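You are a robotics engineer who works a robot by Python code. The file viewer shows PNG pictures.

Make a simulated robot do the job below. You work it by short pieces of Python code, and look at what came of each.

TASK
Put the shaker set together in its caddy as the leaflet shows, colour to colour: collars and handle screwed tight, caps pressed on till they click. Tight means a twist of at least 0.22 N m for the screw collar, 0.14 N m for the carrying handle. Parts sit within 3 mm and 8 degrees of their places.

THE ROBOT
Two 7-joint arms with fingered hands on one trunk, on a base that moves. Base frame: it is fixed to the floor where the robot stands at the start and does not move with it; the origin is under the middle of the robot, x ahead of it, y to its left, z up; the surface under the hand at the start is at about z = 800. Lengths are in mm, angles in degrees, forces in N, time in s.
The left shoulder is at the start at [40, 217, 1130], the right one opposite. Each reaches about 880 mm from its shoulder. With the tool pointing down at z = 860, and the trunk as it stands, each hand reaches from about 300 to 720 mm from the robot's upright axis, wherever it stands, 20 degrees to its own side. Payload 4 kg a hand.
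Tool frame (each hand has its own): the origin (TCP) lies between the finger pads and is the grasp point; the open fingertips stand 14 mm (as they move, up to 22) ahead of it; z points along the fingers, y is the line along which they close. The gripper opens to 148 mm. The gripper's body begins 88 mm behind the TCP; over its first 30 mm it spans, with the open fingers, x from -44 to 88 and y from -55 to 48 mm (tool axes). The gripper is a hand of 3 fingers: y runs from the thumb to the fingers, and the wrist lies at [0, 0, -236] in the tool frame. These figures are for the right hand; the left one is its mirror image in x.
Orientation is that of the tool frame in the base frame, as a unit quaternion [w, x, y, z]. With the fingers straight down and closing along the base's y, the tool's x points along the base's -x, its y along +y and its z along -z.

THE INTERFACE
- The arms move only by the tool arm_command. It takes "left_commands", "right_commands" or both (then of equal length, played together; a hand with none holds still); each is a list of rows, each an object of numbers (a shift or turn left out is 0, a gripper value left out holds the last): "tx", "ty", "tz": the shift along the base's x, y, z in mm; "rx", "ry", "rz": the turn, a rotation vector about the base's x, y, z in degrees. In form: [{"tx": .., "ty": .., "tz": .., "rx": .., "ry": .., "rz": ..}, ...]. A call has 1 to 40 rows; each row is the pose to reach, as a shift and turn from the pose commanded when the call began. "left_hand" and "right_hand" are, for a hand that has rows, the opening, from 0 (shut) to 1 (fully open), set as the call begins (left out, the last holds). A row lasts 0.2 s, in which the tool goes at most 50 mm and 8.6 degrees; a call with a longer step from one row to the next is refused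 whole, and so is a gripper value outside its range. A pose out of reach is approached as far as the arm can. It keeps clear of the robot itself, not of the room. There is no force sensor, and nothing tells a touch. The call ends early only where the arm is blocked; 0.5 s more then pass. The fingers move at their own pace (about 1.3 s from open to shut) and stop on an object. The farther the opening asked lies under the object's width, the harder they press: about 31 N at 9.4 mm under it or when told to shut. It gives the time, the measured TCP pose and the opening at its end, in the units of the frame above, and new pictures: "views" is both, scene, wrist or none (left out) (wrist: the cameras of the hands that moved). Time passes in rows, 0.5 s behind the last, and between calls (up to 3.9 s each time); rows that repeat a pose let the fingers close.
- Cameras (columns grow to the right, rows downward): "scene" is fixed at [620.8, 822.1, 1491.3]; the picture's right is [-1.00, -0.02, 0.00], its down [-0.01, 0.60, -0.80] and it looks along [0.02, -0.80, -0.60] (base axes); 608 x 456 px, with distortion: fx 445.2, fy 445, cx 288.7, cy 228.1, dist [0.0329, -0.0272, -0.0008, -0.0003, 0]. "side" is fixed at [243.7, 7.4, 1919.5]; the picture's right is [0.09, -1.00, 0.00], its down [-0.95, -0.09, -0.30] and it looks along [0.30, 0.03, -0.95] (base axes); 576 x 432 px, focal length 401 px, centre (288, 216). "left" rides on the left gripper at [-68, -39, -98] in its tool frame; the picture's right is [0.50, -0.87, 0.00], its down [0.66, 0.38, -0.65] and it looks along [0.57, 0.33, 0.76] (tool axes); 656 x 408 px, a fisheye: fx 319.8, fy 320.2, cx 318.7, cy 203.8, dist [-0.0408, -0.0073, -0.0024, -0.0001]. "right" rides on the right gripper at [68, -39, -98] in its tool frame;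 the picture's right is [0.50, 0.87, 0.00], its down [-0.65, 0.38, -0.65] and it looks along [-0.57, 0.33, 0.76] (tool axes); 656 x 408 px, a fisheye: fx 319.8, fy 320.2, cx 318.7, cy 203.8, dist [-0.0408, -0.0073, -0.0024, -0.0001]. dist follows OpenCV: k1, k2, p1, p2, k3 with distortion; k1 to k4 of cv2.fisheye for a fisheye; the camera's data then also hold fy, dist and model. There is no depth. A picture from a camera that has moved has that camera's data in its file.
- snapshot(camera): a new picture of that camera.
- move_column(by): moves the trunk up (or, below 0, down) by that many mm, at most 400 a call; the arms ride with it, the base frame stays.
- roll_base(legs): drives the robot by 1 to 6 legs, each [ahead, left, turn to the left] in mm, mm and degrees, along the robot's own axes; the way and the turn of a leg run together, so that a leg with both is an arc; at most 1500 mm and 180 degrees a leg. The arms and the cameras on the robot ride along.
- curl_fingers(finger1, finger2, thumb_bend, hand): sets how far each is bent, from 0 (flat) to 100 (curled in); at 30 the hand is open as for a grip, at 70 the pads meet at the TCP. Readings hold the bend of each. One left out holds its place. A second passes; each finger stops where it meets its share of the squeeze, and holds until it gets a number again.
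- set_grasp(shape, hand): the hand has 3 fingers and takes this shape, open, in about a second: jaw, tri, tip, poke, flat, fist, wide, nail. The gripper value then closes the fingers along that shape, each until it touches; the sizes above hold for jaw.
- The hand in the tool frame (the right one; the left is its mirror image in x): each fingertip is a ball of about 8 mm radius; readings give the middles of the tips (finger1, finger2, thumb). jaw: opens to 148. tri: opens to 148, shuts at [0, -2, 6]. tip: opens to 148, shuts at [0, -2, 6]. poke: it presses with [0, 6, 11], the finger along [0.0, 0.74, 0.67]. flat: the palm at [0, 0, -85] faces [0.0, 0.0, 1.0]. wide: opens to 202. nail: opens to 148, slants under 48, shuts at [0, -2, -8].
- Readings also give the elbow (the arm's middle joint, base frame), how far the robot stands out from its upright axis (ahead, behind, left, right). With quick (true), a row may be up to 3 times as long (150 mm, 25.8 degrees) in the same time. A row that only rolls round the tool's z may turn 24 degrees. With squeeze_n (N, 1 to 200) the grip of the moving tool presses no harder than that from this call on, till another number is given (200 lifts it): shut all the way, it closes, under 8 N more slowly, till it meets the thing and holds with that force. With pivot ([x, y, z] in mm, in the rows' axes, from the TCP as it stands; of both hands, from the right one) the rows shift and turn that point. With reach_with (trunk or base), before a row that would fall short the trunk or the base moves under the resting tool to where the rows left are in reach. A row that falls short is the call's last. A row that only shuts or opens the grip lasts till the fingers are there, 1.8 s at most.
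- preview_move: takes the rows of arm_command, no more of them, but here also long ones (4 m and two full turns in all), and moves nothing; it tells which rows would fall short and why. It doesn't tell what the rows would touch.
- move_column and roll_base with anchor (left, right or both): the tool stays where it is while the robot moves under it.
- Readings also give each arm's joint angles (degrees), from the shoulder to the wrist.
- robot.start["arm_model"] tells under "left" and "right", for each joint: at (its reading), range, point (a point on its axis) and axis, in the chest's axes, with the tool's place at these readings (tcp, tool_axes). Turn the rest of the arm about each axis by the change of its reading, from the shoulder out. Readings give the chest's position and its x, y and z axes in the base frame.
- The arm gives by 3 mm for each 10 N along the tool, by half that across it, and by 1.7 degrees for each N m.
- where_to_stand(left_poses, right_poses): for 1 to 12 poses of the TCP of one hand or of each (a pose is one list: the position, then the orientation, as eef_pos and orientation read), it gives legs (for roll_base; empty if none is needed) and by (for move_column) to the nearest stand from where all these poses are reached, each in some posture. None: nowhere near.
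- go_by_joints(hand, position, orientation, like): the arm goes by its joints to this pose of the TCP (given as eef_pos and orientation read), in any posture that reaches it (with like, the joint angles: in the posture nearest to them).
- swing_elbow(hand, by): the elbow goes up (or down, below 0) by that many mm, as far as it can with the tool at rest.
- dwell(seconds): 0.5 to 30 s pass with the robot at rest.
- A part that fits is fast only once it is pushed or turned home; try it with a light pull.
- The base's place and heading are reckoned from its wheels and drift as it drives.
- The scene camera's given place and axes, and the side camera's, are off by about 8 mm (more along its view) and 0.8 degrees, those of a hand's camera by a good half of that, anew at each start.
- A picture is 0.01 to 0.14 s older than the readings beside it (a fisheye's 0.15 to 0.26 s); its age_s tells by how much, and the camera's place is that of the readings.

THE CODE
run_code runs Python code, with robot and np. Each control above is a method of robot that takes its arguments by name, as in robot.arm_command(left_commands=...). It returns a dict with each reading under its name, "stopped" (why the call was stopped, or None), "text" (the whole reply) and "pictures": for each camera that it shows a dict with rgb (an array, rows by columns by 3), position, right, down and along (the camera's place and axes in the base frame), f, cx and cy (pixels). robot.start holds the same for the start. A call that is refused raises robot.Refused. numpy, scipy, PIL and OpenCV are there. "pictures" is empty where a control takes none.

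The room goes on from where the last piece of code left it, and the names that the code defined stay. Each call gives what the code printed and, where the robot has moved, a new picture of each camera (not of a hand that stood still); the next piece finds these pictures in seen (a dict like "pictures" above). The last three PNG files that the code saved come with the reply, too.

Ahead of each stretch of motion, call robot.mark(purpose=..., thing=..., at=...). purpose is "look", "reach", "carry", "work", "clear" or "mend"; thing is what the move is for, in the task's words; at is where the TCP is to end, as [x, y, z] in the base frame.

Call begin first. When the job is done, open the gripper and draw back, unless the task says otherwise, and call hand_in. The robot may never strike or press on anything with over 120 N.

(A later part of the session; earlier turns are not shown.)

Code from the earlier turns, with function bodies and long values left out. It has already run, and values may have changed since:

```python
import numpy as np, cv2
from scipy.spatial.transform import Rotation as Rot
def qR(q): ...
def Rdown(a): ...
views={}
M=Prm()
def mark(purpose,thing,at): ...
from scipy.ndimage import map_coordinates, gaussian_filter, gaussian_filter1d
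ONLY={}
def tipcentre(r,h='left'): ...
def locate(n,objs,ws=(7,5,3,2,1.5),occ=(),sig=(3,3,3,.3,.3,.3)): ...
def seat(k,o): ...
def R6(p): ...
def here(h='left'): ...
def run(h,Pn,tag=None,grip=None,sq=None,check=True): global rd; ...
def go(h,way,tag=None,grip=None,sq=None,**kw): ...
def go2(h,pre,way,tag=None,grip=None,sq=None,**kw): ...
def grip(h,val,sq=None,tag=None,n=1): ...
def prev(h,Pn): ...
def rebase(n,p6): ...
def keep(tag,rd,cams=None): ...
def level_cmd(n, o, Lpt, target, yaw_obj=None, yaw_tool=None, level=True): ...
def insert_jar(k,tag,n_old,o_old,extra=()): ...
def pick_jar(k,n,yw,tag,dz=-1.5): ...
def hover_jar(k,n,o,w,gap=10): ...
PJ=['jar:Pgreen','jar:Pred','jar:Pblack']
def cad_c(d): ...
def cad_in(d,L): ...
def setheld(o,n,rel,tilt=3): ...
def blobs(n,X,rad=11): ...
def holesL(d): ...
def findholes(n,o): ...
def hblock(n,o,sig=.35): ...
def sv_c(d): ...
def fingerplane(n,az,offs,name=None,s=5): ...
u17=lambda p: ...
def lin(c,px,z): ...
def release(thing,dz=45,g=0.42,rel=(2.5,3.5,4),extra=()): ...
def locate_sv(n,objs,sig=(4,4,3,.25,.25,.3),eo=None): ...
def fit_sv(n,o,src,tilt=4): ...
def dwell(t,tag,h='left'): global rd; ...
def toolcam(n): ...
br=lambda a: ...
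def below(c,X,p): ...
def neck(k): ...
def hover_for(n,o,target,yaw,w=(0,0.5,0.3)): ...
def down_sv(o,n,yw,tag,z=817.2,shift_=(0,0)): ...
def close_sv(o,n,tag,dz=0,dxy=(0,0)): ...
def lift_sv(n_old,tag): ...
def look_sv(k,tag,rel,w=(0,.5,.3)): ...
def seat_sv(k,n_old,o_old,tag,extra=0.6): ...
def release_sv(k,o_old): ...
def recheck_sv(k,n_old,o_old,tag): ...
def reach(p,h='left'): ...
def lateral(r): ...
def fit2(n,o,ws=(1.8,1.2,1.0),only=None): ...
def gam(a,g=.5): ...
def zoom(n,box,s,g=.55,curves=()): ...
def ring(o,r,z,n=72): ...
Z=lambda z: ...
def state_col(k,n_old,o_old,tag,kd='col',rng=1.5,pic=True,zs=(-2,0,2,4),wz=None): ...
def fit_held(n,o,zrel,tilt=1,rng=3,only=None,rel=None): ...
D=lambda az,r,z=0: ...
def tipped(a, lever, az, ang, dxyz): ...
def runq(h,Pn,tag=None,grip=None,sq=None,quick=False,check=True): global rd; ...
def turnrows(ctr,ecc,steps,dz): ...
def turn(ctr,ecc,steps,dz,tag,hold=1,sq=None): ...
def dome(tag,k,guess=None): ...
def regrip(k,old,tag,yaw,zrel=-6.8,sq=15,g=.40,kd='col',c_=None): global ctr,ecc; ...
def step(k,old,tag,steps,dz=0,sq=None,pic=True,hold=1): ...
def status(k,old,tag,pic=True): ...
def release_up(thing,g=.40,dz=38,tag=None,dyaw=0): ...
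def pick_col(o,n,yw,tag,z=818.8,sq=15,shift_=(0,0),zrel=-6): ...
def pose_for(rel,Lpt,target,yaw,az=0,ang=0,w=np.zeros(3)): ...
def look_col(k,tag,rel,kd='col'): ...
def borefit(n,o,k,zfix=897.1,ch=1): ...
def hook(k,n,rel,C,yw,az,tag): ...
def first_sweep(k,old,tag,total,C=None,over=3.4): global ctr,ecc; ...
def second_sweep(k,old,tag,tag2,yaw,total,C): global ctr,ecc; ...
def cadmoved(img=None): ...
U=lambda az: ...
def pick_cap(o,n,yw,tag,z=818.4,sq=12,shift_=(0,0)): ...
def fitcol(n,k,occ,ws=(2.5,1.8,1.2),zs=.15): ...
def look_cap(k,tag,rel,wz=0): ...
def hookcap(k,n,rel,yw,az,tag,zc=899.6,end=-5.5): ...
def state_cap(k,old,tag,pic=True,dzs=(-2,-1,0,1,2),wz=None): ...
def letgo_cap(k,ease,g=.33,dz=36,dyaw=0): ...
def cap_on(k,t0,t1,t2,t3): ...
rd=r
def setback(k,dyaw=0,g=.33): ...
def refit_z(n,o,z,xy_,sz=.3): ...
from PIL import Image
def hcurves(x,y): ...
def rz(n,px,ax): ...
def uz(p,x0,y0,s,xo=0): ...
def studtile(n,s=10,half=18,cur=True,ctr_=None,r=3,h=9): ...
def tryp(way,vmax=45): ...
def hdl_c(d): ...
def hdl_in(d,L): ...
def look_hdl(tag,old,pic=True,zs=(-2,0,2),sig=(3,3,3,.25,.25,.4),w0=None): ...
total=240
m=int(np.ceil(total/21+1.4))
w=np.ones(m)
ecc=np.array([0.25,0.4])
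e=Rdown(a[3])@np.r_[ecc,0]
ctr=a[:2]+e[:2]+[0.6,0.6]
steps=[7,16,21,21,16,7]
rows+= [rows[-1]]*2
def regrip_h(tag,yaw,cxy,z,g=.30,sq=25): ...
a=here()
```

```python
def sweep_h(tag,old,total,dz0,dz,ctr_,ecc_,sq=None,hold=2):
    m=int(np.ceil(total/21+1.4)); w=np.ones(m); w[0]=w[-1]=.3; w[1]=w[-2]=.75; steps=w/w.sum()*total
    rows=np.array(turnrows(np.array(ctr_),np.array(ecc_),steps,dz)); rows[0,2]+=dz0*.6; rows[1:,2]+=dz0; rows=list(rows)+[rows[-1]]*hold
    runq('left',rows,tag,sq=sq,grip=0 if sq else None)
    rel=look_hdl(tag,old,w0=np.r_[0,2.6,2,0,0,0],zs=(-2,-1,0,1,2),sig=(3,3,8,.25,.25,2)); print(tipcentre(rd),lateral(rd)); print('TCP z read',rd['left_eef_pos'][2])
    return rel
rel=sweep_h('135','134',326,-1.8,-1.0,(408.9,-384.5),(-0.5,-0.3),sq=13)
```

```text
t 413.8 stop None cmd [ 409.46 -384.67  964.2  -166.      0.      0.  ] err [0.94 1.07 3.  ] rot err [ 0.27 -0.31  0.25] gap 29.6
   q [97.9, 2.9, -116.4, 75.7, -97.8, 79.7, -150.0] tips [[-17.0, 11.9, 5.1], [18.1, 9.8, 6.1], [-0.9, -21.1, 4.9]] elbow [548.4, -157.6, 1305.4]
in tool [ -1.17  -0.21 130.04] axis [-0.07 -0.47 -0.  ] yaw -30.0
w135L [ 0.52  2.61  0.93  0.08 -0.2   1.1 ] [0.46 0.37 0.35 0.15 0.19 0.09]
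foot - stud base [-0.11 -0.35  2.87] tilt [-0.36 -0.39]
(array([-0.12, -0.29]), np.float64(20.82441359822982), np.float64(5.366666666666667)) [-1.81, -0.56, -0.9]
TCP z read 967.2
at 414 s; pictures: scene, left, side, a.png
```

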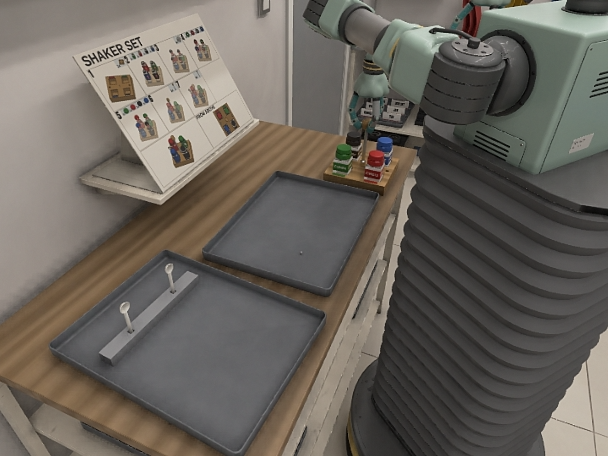

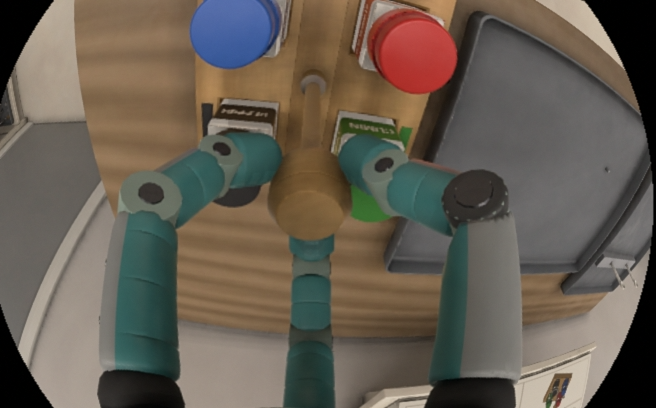

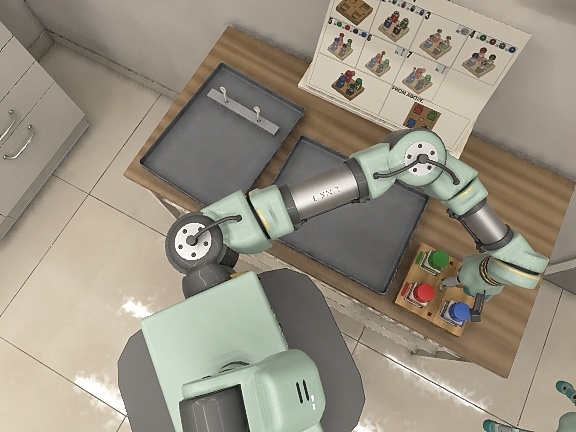

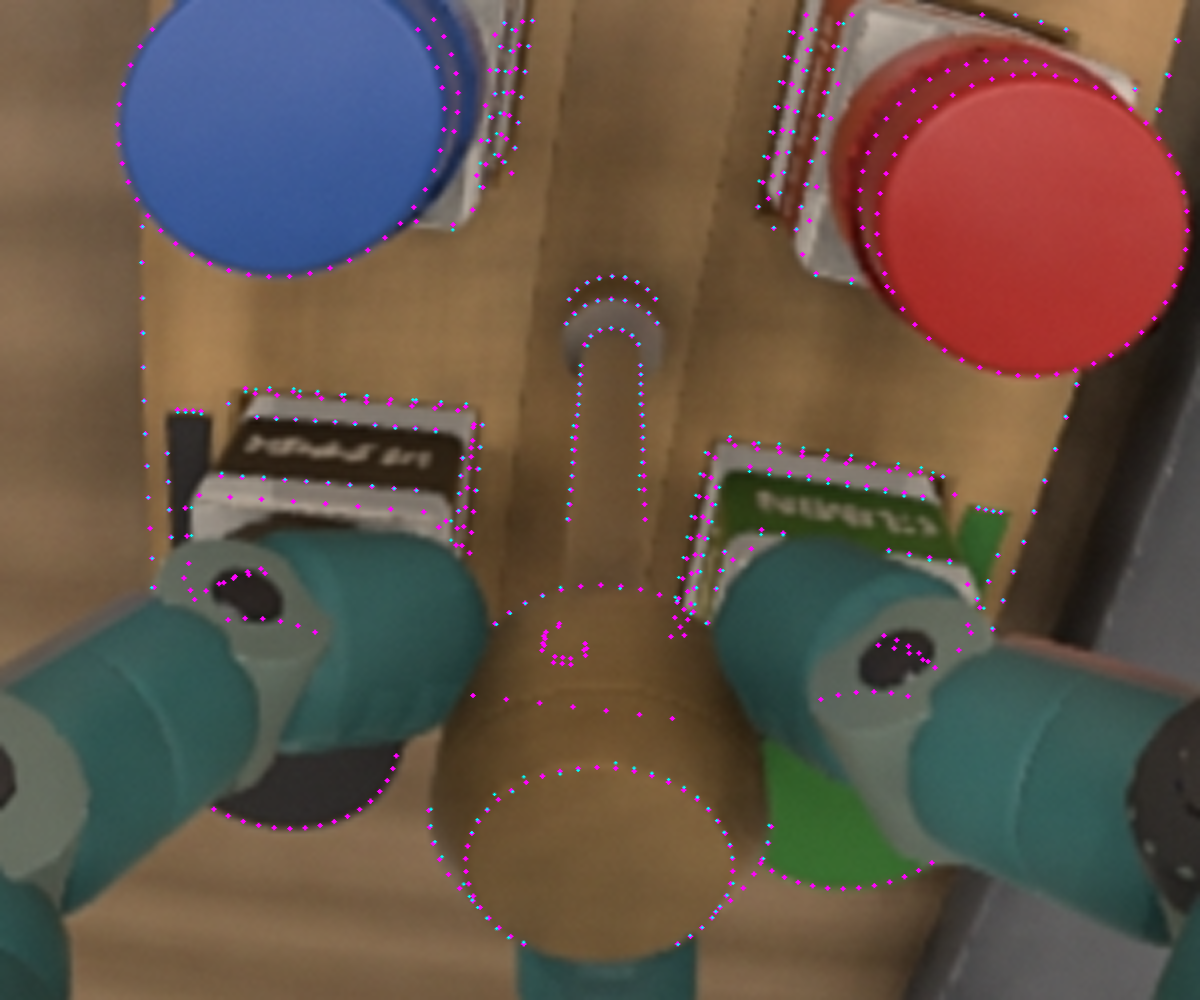

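```python
def rerr(n):
    r=views[n]['rd']; q=r['left_orientation']; Rm=qR(np.array(q)); return np.round(Rot.from_matrix(Rm@R6(views[n]['p6']).T).as_rotvec(degrees=True),2)
for t_ in ['65','66','67','68','69','70','74','75','76','77','81','82','83','84','85','89','90','92','93','97','98','100','101','129','130','131','132','133','134','135']:
    n=t_+'L'; print(n,round(views[n]['p6'][3]),np.round(M.v['w'+n],2),rerr(n),lateral(views[n]['rd']))
def enh(n,box,s=6):
    x0,y0,x1,y1=box; a=views[n]['rgb'][y0:y1,x0:x1].astype(float); g=a.sum(2)/3; hp=gaussian_filter(g,.7)/gaussian_filter(g,5)
    return cv2.resize(np.clip(128+(hp-1)*2500,0,255).astype(np.uint8),None,fx=s,fy=s,interpolation=cv2.INTER_CUBIC)
Image.fromarray(np.vstack([np.hstack([enh(t_+'L',(262,140,358,245),4) for t_ in L_]) for L_ in (['128','130','131'],['132','133','134'],['135','135','135'])])).save('h1.png')
```

```text
65L 163 [-0.35  1.91  4.94 -0.14 -0.09 -0.02] [0. 0. 0.] [0.17, 0.27, 0.3]
66L -17 [-0.4   1.32  2.63  0.07 -0.09  0.72] [0. 0. 0.] [-0.09, 0.27, 0.3]
67L -107 [-0.71  1.48  2.25  0.13 -0.15  0.77] [0. 0. 0.] [-1.06, 0.27, 0.1]
68L -132 [-0.89  1.24  2.23  0.31 -0.15  0.12] [ 0.  0. -0.] [-1.06, 0.27, 0.1]
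69L -174 [-0.73  1.8   1.89  0.12 -0.13  0.37] [0. 0. 0.] [-1.06, 0.27, 0.1]
70L 160 [-0.1   1.63 -0.04 -0.   -0.23 -0.26] [0. 0. 0.] [-1.07, 0.09, -0.1]
74L -5 [ 0.55  1.76  1.9  -0.17 -0.41  0.55] [0. 0. 0.] [-0.94, 0.66, -0.1]
75L -45 [ 0.1   1.77  1.84 -0.07 -0.34  0.35] [0. 0. 0.] [-0.94, 0.66, -0.1]
76L -80 [ 0.32  1.69  1.85  0.02 -0.21  0.68] [0. 0. 0.] [-3.82, -2.9, -0.1]
77L -88 [ 0.08  2.04  1.79  0.07 -0.24  0.78] [0. 0. 0.] [-2.56, -1.67, -0.1]
81L 150 [-0.19  2.08  0.94  0.28 -0.1   0.16] [0. 0. 0.] [-0.3, -0.61, 0.7]
82L -172 [ 0.04  1.98  1.58 -0.03  0.09  0.96] [0. 0. 0.] [-0.3, -0.61, 0.7]
83L 148 [-0.7   1.55  0.    0.    0.    0.  ] [0. 0. 0.] [0.31, -0.59, 0.5]
84L -87 [0.43 2.01 1.35 0.21 0.16 0.66] [ 0.  0. -0.] [0.31, -0.59, 0.5]
85L -117 [ 0.35  1.85  0.93 -0.12  0.23  0.9 ] [ 0.  0. -0.] [-3.01, -2.35, 0.5]
89L 160 [-1.55  2.26  1.64  0.43 -0.04  0.09] [0. 0. 0.] [-0.45, -1.28, -0.5]
90L -158 [-0.5   2.42  1.86 -0.06  0.04  0.89] [0. 0. 0.] [-0.45, 0.27, -0.5]
92L -101 [-1.16  1.37  2.41 -0.25 -0.16  0.62] [0. 0. 0.] [-1.02, -3.31, 0.1]
93L -111 [-1.41  1.41  1.91 -0.24  0.04  2.24] [ 0.  0. -0.] [-1.02, -3.31, 0.1]
97L 158 [ 0.05  2.52  0.72 -0.06 -0.04 -0.13] [0. 0. 0.] [-0.44, -0.62, -0.2]
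98L -164 [0.39 1.73 0.52 0.09 0.09 0.79] [0. 0. 0.] [-0.44, 1.16, -0.2]
100L -114 [ 0.66  2.04  1.04 -0.24  0.24  0.68] [0. 0. 0.] [-2.58, 1.13, 0.6]
101L -122 [ 0.73  1.71  0.59 -0.05  0.17  1.3 ] [0. 0. 0.] [-0.53, 0.14, 0.6]
129L 162 [-0.1   2.33 -0.44 -0.14 -0.07 -0.  ] [0. 0. 0.] [0.47, 1.12, 0.3]
130L 162 [ 0.59  3.28  0.71 -0.16 -0.16 -0.02] [0. 0. 0.] [0.47, 1.12, 0.3]
131L 162 [ 0.69  3.5   3.08 -0.15 -0.17  0.01] [0. 0. 0.] [0.47, -0.39, 0.3]
132L -78 [-0.15  2.41  4.23  0.04 -0.14  0.59] [0. 0. 0.] [0.47, 0.45, 0.3]
133L -166 [-0.4   2.56  3.61 -0.11 -0.11  0.83] [0. 0. 0.] [0.47, 0.45, 0.3]
134L 160 [ 0.36  3.05 -0.38 -0.04 -0.22  0.21] [0. 0. 0.] [-1.81, -0.56, -0.9]
135L -166 [ 0.52  2.61  0.93  0.08 -0.2   1.1 ] [0. 0. 0.] [-1.81, -0.56, -0.9]
at 414 s; pictures: h1.png
```

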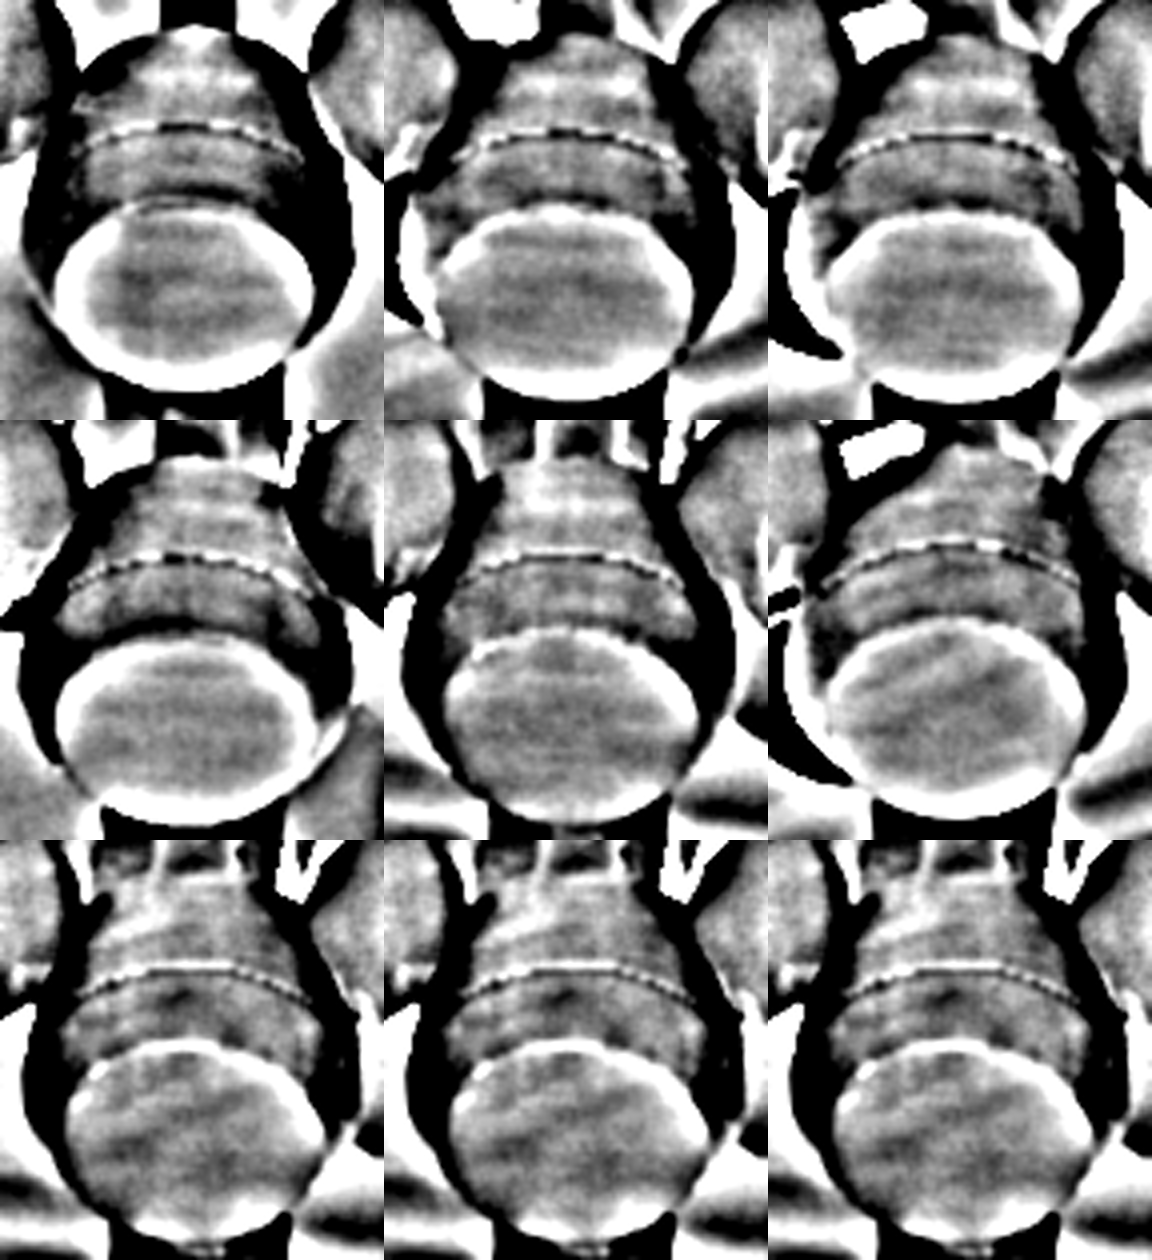

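```python
a=here(); t=a+Z(5.0)
runq('left',[a+Z(2.5),t,t,t],'136')
rel=look_hdl('136','135',w0=np.r_[0.5,2.6,-1,0,0,1],zs=(-2,-1,0,1,2),sig=(3,3,8,.25,.25,2)); print(tipcentre(rd),lateral(rd)); print('TCP z read',rd['left_eef_pos'][2])
```

```text
t 414.6 stop None cmd [ 409.46 -384.67  969.2  -166.      0.      0.  ] err [ 1.34  1.57 -1.9 ] rot err [ 0.37 -0.19  0.25] gap 29.3
   q [98.1, 2.9, -116.4, 75.8, -97.8, 79.9, -149.9] tips [[-18.5, 9.5, 4.8], [18.1, 9.8, 6.1], [0.0, -21.9, 4.3]] elbow [547.3, -155.8, 1305.8]
in tool [ -1.25   0.   131.03] axis [ 0.1 -0.6 -0. ] yaw -29.99
w136L [ 0.56  2.53 -3.23  0.2  -0.19  0.52] [0.47 0.37 0.37 0.16 0.2  0.09]
foot - stud base [-0.12 -0.37  2.72] tilt [-0.42 -0.24]
(array([-0.11, -0.82]), np.float64(21.082865872710084), np.float64(5.066666666666666)) [1.02, -0.56, -0.0]
TCP z read 967.3
at 415 s; pictures: scene, side, a.png
```

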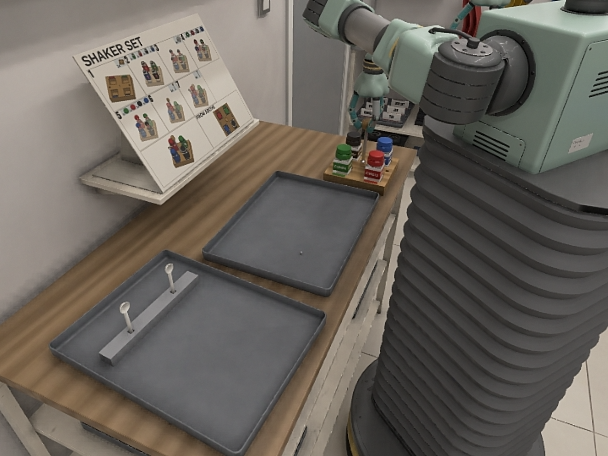

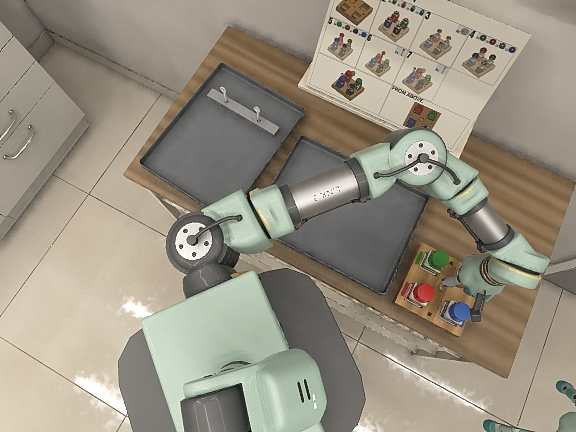

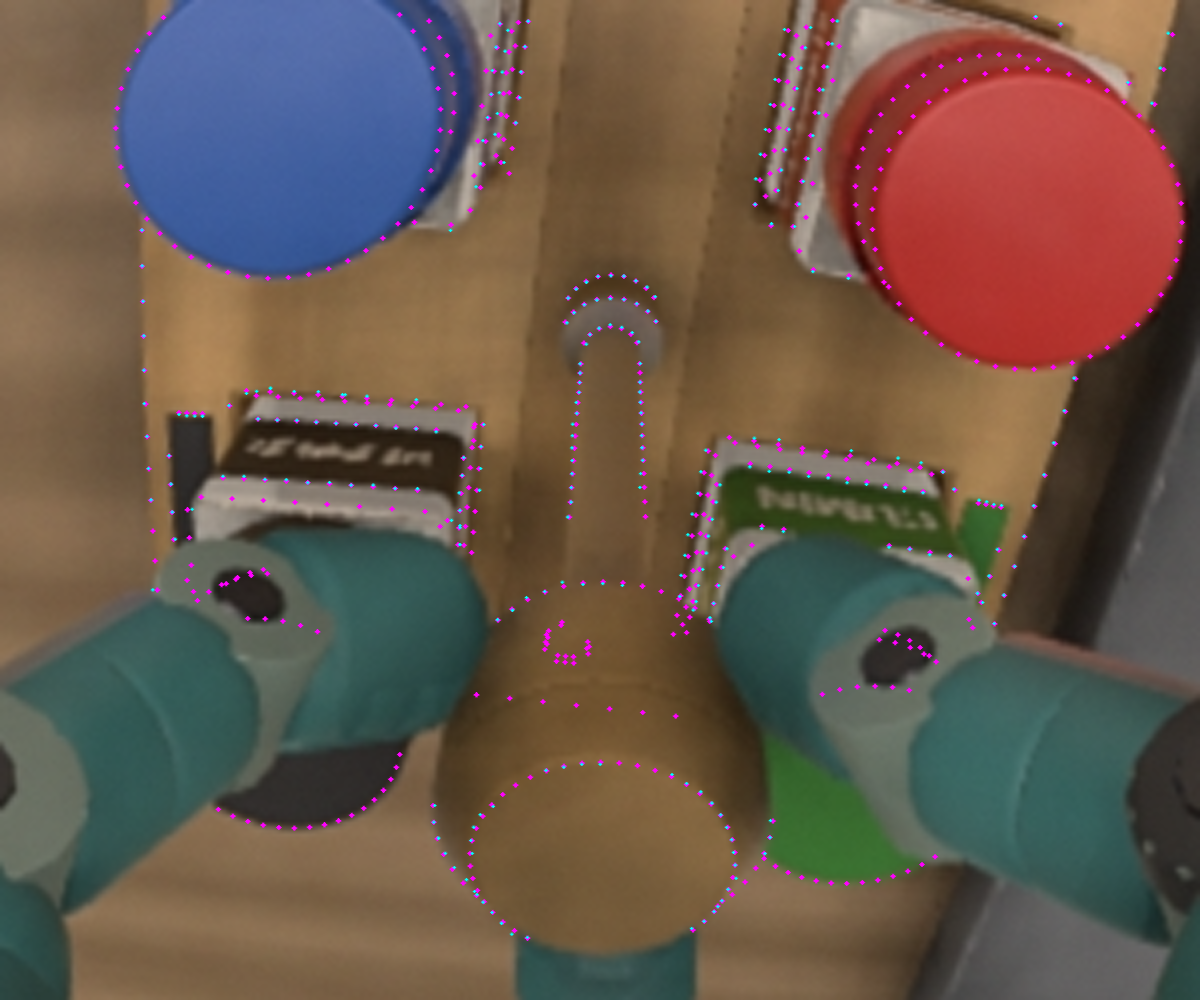

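```python
def regrip_h(tag,yaw,cxy,z,g=.30,sq=13):
    a=here(); t=np.r_[cxy,z]
    rows=[np.r_[(a[:2]+t[:2])/2,(a[2]+2*t[2])/3,a[3],0,0]]
    d=yaw-a[3]; m=int(np.ceil(d/23+1.2)); w=np.ones(m); w[0]=w[-1]=.4; f=np.cumsum(w)/w.sum()
    for i,q in enumerate(f): rows.append(np.r_[t[:2],t[2],a[3]+d*q,0,0])
    runq('left',[rows[0]]+rows,grip=g)
    grip('left',0,sq,tag,n=1)
def grainpic(L_):
    Image.fromarray(np.hstack([enh(t_+'L',(262,140,358,245),4) for t_ in L_])).save('h1.png')
regrip_h('137',160,(409.2,-384.4),966.5)
rel=look_hdl('137','134',pic=False,w0=np.r_[0.3,3,0,0,0,0],zs=(-2,-1,0,1,2),sig=(3,3,8,.25,.25,1))
rel=sweep_h('138','137',326,-0.6,-0.9,(409.1,-384.4),(-0.5,-0.3),hold=3)
grainpic(['137','138'])
```

```text
t 418.8 stop None cmd [ 409.2 -384.4  966.5  160.     0.     0. ] err [ 1.5  1.9 -0.1] rot err [ 0.23 -0.04  0.08] gap 45.6
   q [82.9, 6.6, -91.0, 75.9, -129.4, 104.6, 167.1] tips [[-25.9, 13.8, 6.5], [26.0, 15.2, 6.0], [-0.4, -30.1, 5.2]] elbow [563.4, -147.2, 1226.6]
t 420.4 stop None cmd [ 409.2 -384.4  966.5  160.     0.     0. ] err [ 1.6  1.8 -0.5] rot err [ 0.23 -0.04 -0.04] gap 29.7
   q [82.8, 6.6, -91.0, 75.9, -129.4, 104.5, 167.1] tips [[-18.0, 9.7, 5.3], [17.9, 10.7, 5.3], [-0.1, -20.3, 5.5]] elbow [564.5, -146.0, 1226.0]
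in tool [  0.16   0.2  130.31] axis [-0.59 -0.52 -0.  ] yaw -30.0
w137L [-0.53  3.24 -0.65 -0.02 -0.17  0.11] [0.46 0.42 0.32 0.18 0.18 0.09]
foot - stud base [-0.21  0.17  3.32] tilt [-0.71 -0.54]
t 424.5 stop None cmd [ 409.66 -384.57  965.   -166.      0.      0.  ] err [1.64 1.87 1.1 ] rot err [ 0.34  0.04 -0.22] gap 30.0
   q [97.1, 3.2, -115.8, 75.4, -98.4, 79.9, -150.7] tips [[-18.4, 9.9, 5.0], [17.9, 10.7, 5.3], [-0.1, -20.3, 5.5]] elbow [547.5, -156.7, 1302.7]
in tool [ -0.68   0.36 130.55] axis [-0.15 -0.62 -0.  ] yaw -29.99
w138L [-0.14  2.82 -0.48  0.12 -0.12  0.19] [0.46 0.37 0.36 0.15 0.19 0.09]
foot - stud base [-0.13 -0.36  1.75] tilt [-0.44 -0.42]
(array([-0.03,  0.39]), np.float64(20.686151728119423), np.float64(5.266666666666667)) [0.63, 0.32, -0.1]
TCP z read 966.1
at 425 s; pictures: scene, side, a.png, h1.png
```

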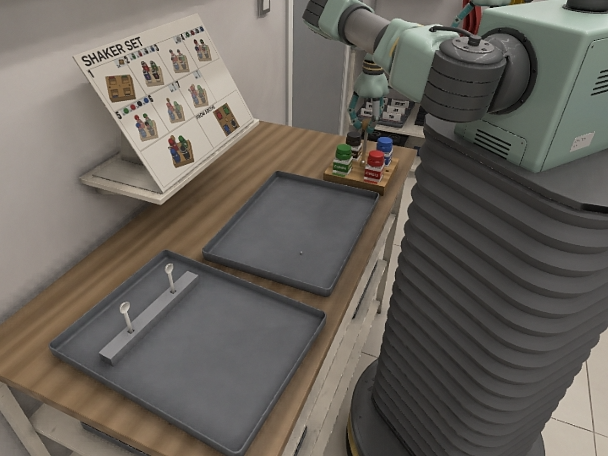

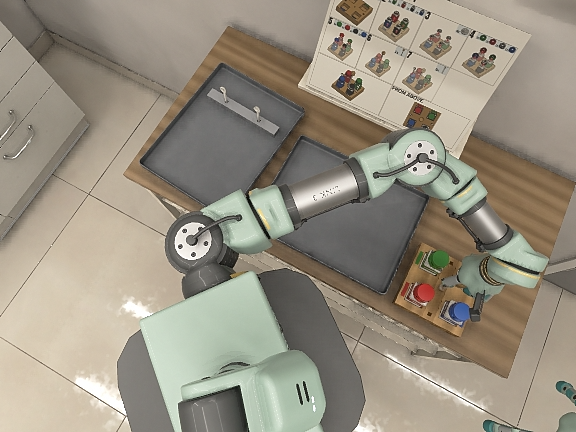

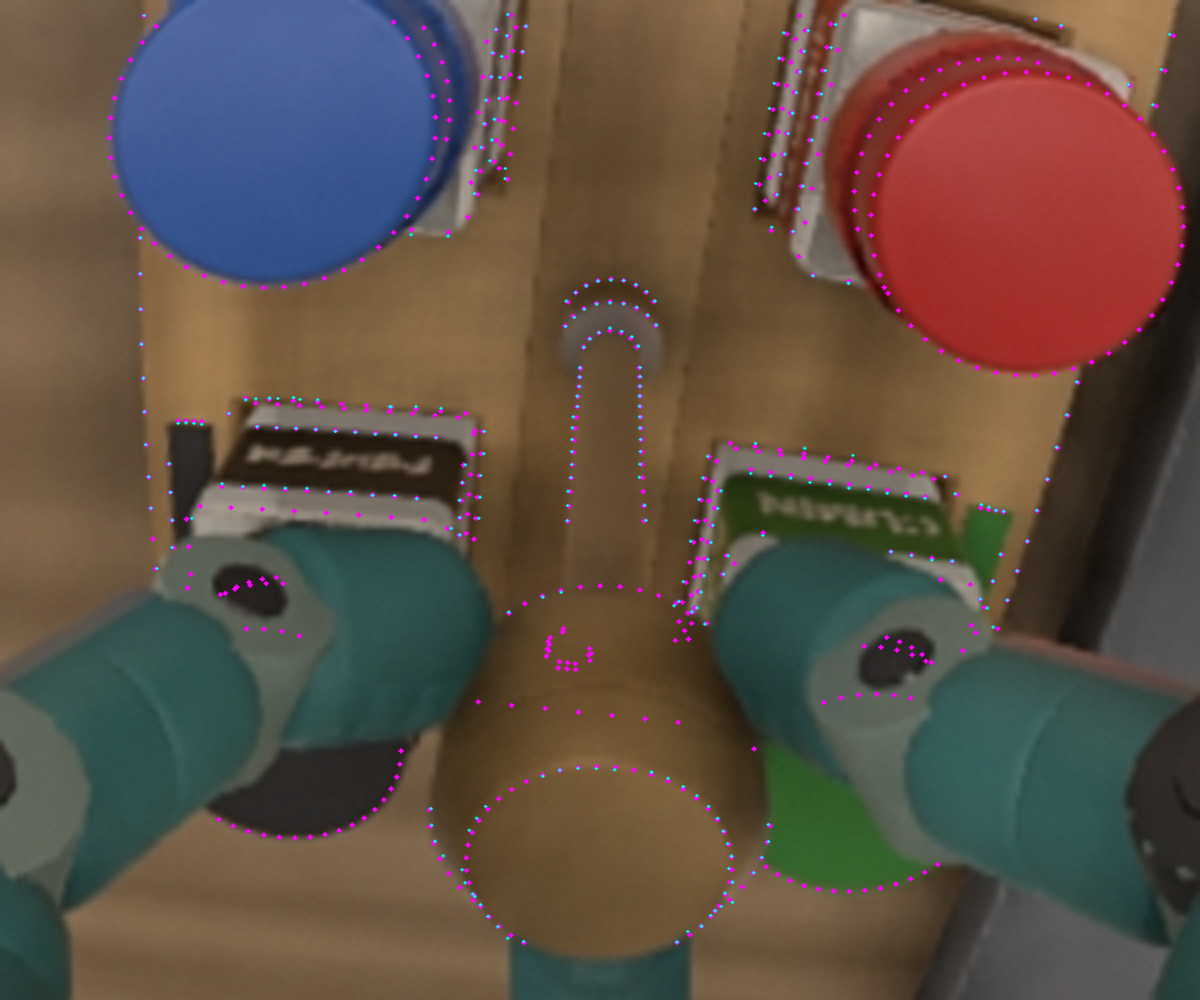

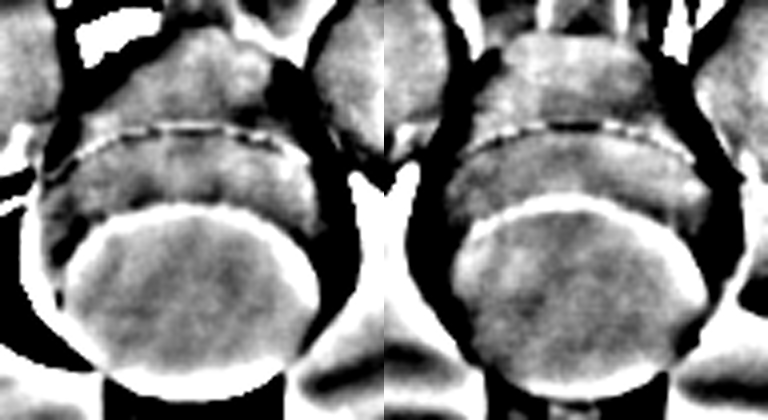

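```python
regrip_h('139',160,(409.4,-384.4),966.0)
rel=look_hdl('139','137',pic=False,w0=np.r_[0,3,0,0,0,0],zs=(-2,-1,0,1,2),sig=(3,3,8,.25,.25,1))
rel=sweep_h('140','139',326,-0.6,-0.9,(409.3,-384.4),(-0.5,-0.3),hold=3)
grainpic(['139','140'])
```

```text
t 429.6 stop None cmd [ 409.4 -384.4  966.   160.     0.     0. ] err [1.2 1.  0.1] rot err [ 0.23 -0.04  0.08] gap 45.5
   q [84.4, 6.6, -92.8, 75.9, -127.0, 103.2, 167.8] tips [[-26.6, 14.9, 6.5], [25.7, 14.5, 6.4], [0.3, -30.2, 4.7]] elbow [562.2, -146.4, 1230.1]
t 430.9 stop None cmd [ 409.4 -384.4  966.   160.     0.     0. ] err [ 1.   0.9 -0.1] rot err [ 0.11 -0.02 -0.04] gap 29.7
   q [84.4, 6.5, -92.8, 75.9, -126.9, 103.1, 167.7] tips [[-18.8, 10.7, 5.8], [17.9, 10.0, 4.9], [-0.1, -22.0, 3.5]] elbow [562.2, -146.4, 1230.1]
in tool [ -0.88  -0.24 130.93] axis [-0.35 -0.43 -0.  ] yaw -29.99
w139L [ 0.11  2.5  -0.56 -0.01 -0.22 -0.02] [0.46 0.41 0.32 0.17 0.19 0.09]
foot - stud base [-0.08  0.22  2.29] tilt [-0.54 -0.4 ]
t 435.0 stop None cmd [ 409.86 -384.57  964.5  -166.      0.      0.  ] err [1.44 1.17 1.  ] rot err [ 0.13 -0.1  -0.22] gap 29.5
   q [98.2, 3.0, -116.9, 76.0, -97.2, 79.1, -150.2] tips [[-20.2, 9.5, 5.8], [17.3, 11.1, 4.9], [-0.1, -22.0, 3.5]] elbow [545.9, -158.7, 1304.2]
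in tool [ -1.67  -0.13 131.35] axis [ 0.07 -0.44 -0.  ] yaw -29.99
w140L [ 0.74  2.6  -0.21  0.08 -0.16  0.14] [0.47 0.37 0.37 0.15 0.2  0.09]
foot - stud base [-0.05 -0.43  0.72] tilt [-0.37 -0.2 ]
(array([-0.99, -0.41]), np.float64(21.611397171215938), np.float64(4.733333333333333)) [1.87, 0.96, -0.1]
TCP z read 965.5
at 435 s; pictures: scene, side, a.png, h1.png
```

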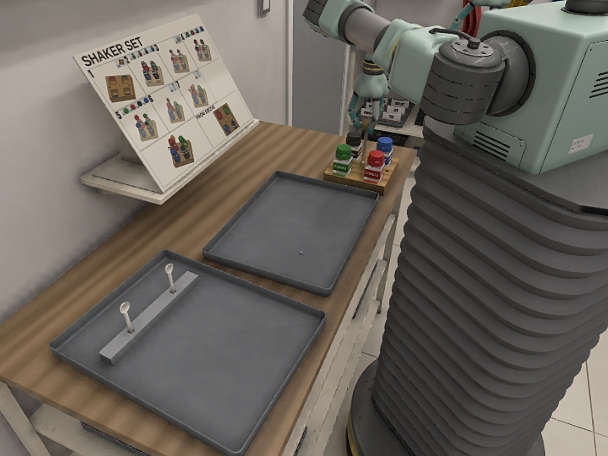

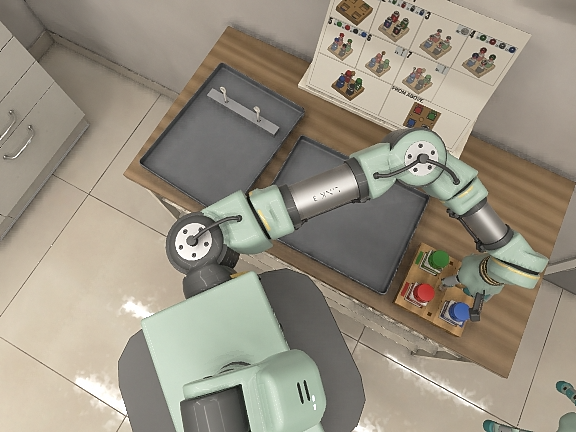

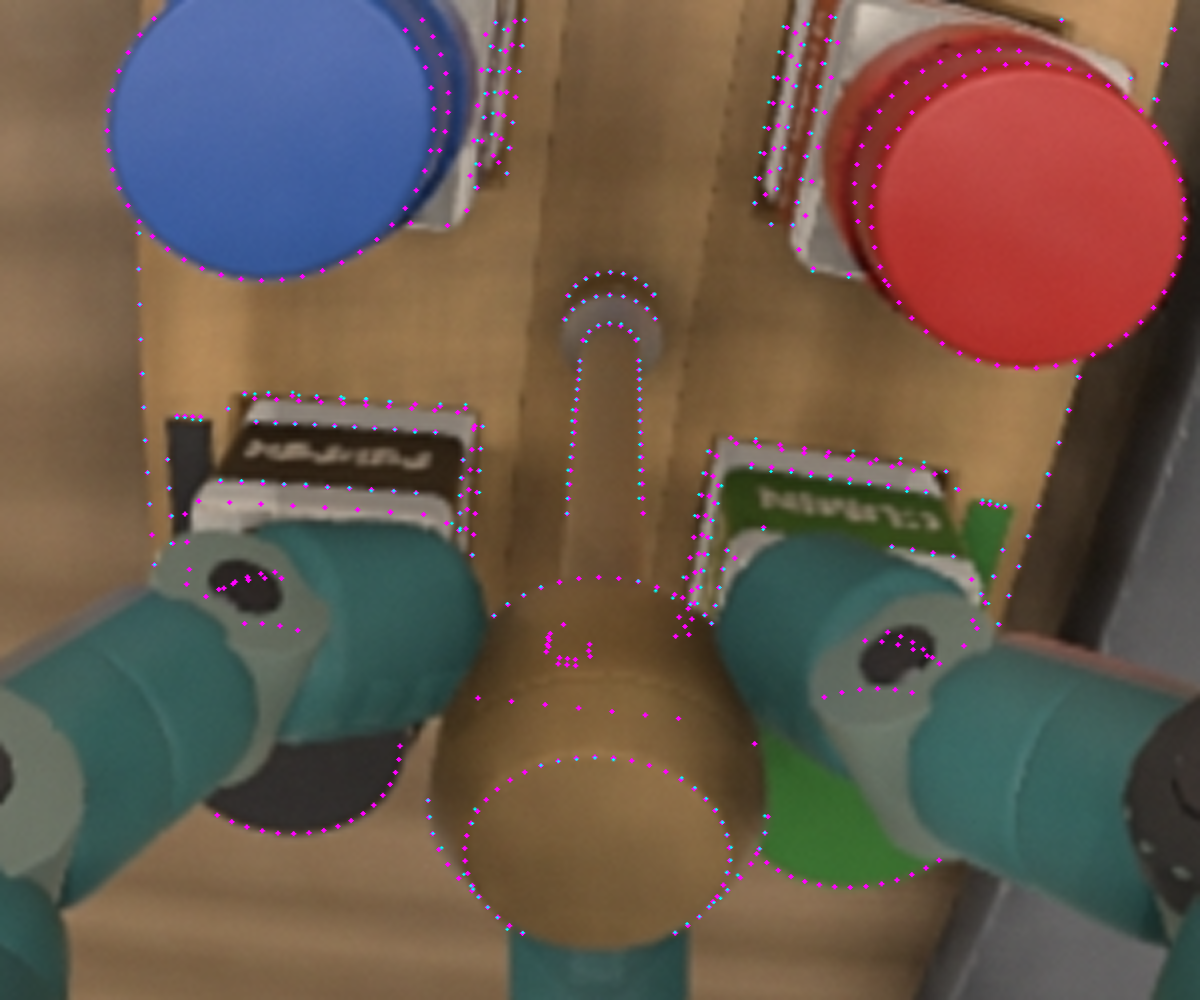

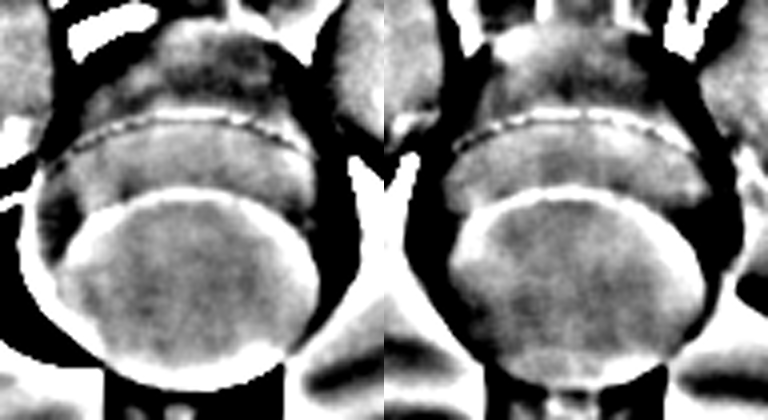

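```python
regrip_h('141',160,(409.4,-384.3),965.3,sq=15)
rel=look_hdl('141','139',pic=False,w0=np.r_[0,3,0,0,0,0],zs=(-2,-1,0,1,2),sig=(3,3,8,.25,.25,1))
rel=sweep_h('142','141',150,-0.6,-0.4,(409.3,-384.3),(-0.5,-0.3),hold=3)
grainpic(['141','142'])
```

```text
t 440.1 stop None cmd [ 409.4 -384.3  965.3  160.     0.     0. ] err [2.2 1.9 1.8] rot err [ 0.23 -0.04 -0.04] gap 44.4
   q [84.2, 6.6, -93.2, 76.0, -126.8, 102.4, 168.5] tips [[-26.3, 15.3, 5.6], [24.8, 14.8, 6.2], [0.1, -30.1, 5.8]] elbow [563.5, -149.5, 1235.7]
t 441.6 stop None cmd [ 409.4 -384.3  965.3  160.     0.     0. ] err [1.9 1.8 1.6] rot err [ 0.23 -0.04 -0.04] gap 26.1
   q [84.1, 6.6, -93.2, 75.9, -126.7, 102.4, 168.3] tips [[-17.9, 11.6, 5.7], [18.6, 10.9, 6.2], [-0.4, -21.4, 6.6]] elbow [562.7, -147.9, 1229.6]
in tool [  0.26   0.36 131.01] axis [-0.57 -0.53 -0.  ] yaw -29.99
w141L [-0.68  3.24 -0.62  0.02 -0.21  0.15] [0.46 0.41 0.32 0.17 0.18 0.09]
foot - stud base [-0.04  0.2   1.46] tilt [-0.67 -0.56]
t 444.4 stop None cmd [ 408.76 -384.09  964.3    10.      0.      0.  ] err [1.74 0.89 1.1 ] rot err [0.1  0.12 0.55] gap 25.9
   q [92.8, 5.0, -108.1, 76.0, -108.2, 87.1, 25.0] tips [[-16.7, 12.9, 5.7], [20.0, 8.3, 4.1], [-0.4, -21.4, 6.6]] elbow [559.8, -153.1, 1280.2]
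in tool [  0.11  -0.04 131.73] axis [-0.02 -0.07 -0.  ] yaw -29.99
w142L [-0.46  1.95  0.12  0.28 -0.2   0.49] [0.44 0.34 0.35 0.15 0.19 0.08]
foot - stud base [-0.73  0.06  0.48] tilt [ 0.35 -0.17]
(array([ 0.32, -0.04]), np.float64(21.37570995844529), np.float64(5.466666666666666)) [-2.82, -2.81, -0.4]
TCP z read 965.4
at 444 s; pictures: scene, left, side, a.png, h1.png
```

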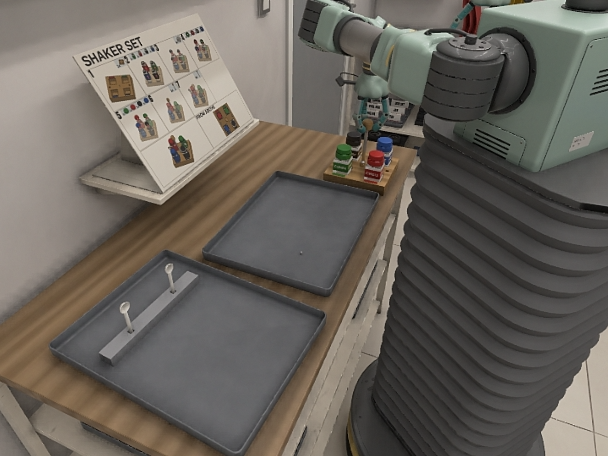

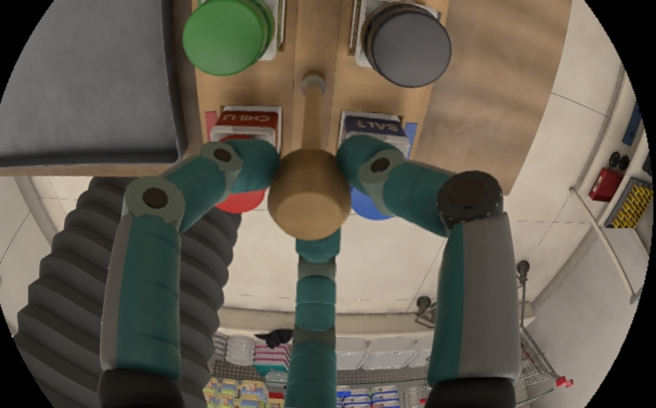

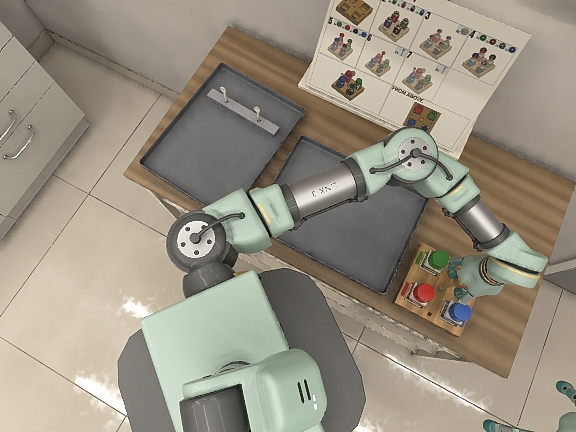

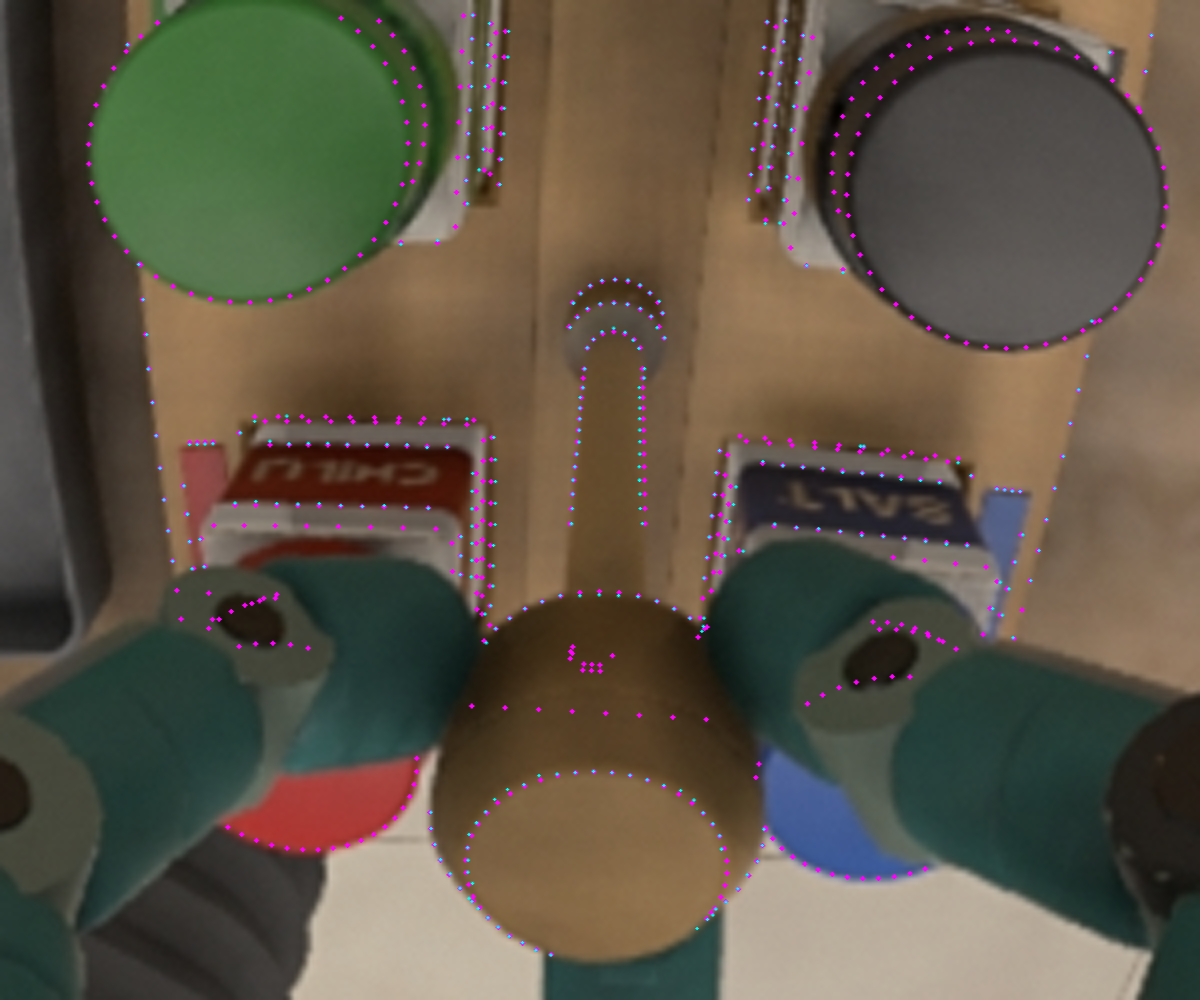

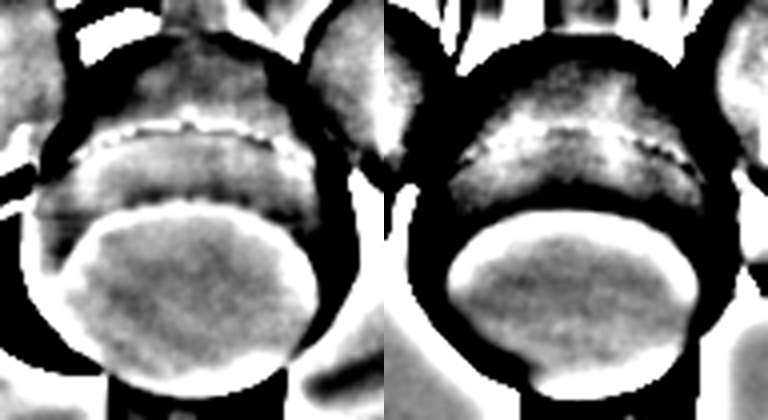

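```python
keep('142b',rd,robot.snapshot(camera='left')['pictures'])
a=here(); mark('clear','carrying handle',a+Z(40))
runq('left',[a+Z(.5)]*4,'143',grip=.30)
for t_ in ['142','142b','143']:
    n=t_+'L'; M.v['w'+n][:]=M.v['w142L']; o='hdl:h142'
    for j in PJ: ONLY[n,j]=['sh','l1','l2']
    locate(n,PJ+['cad:'],ws=(3,2,1.5),occ=[o]+[q for q in M.v if q[:5] in('col:P','cap:P')],sig=(3,3,8,.25,.25,2))
print(lateral(rd))
```

```text
t 446.2 stop None cmd [ 408.76 -384.09  964.8    10.      0.      0.  ] err [0.44 2.49 1.5 ] rot err [0.21 0.25 0.1 ] gap 42.8
   q [92.8, 5.1, -108.0, 76.0, -108.1, 87.1, 24.5] tips [[-26.2, 15.3, 6.2], [26.0, 14.5, 5.3], [-0.3, -30.2, 6.4]] elbow [559.8, -153.1, 1280.2]
w142L [-0.46  1.96  0.11  0.28 -0.2   0.49] [0.44 0.34 0.35 0.15 0.19 0.08]
w142bL [-0.48  1.98  0.09  0.27 -0.21  0.47] [0.44 0.34 0.34 0.15 0.19 0.08]
w143L [-1.13  2.32  0.16  0.25 -0.12  0.19] [0.47 0.36 0.39 0.15 0.19 0.09]
[-0.15, -0.44, -0.3]
at 446 s; pictures: scene, left, side
```

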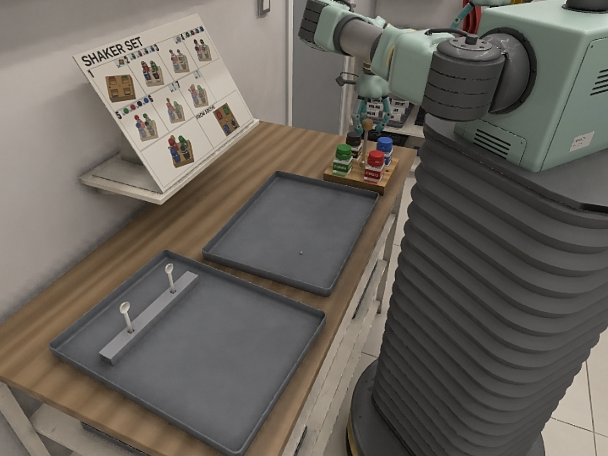

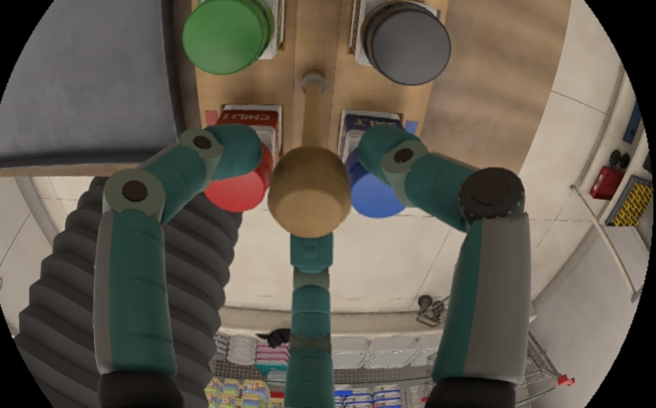

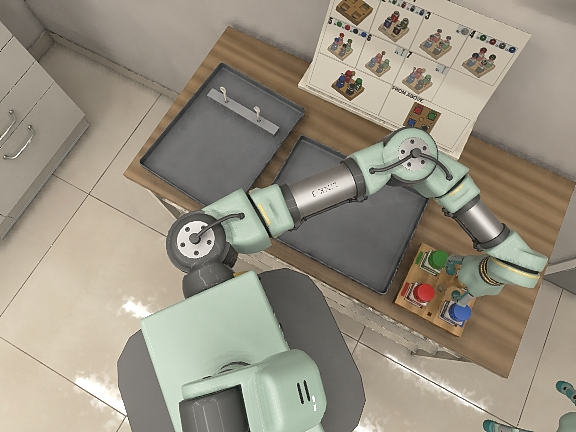

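```python
a=here(); mark('work','carrying handle',a)
a[:2]+=[0.3,-0.2]
runq('left',[a,a,a],grip=0,sq=26)
rows=turnrows(a[:2],np.zeros(2),[4,7,7,4],0); runq('left',rows+[rows[-1]]*3,'144')
n='144L'; M.v['w'+n][:]=M.v['w142L']
rel=look_hdl('144','142',w0=M.v['w142L'],zs=(-1,0,1),sig=(3,3,8,.25,.25,2)); print(lateral(rd))
```

```text
t 447.7 stop None cmd [ 409.06 -384.29  964.8    10.      0.      0.  ] err [1.14 1.59 1.4 ] rot err [0.08 0.35 0.1 ] gap 26.2
   q [92.8, 5.2, -108.0, 75.9, -108.1, 87.0, 24.4] tips [[-17.9, 11.1, 4.8], [18.0, 11.4, 5.3], [0.1, -20.1, 5.5]] elbow [559.8, -153.1, 1280.2]
t 449.8 stop None cmd [ 409.06 -384.29  964.8   -12.      0.      0.  ] err [ 1.14  0.49 -0.4 ] rot err [0.35 0.08 0.75] gap 26.2
   q [93.6, 4.6, -109.7, 75.5, -106.2, 85.8, 3.2] tips [[-14.2, 14.0, 6.1], [21.0, 6.7, 5.0], [0.5, -19.0, 5.8]] elbow [557.3, -151.9, 1283.0]
in tool [  1.19   0.37 131.34] axis [ 0.13  0.04 -0.  ] yaw -29.98
w144L [ 0.52  1.77 -1.4   0.26 -0.08  0.84] [0.42 0.4  0.33 0.16 0.18 0.09]
foot - stud base [-0.73  0.28 -0.15] tilt [ 0.19 -0.2 ]
[-5.02, -4.7, 0.5]
at 450 s; pictures: scene, left, side, a.png
```

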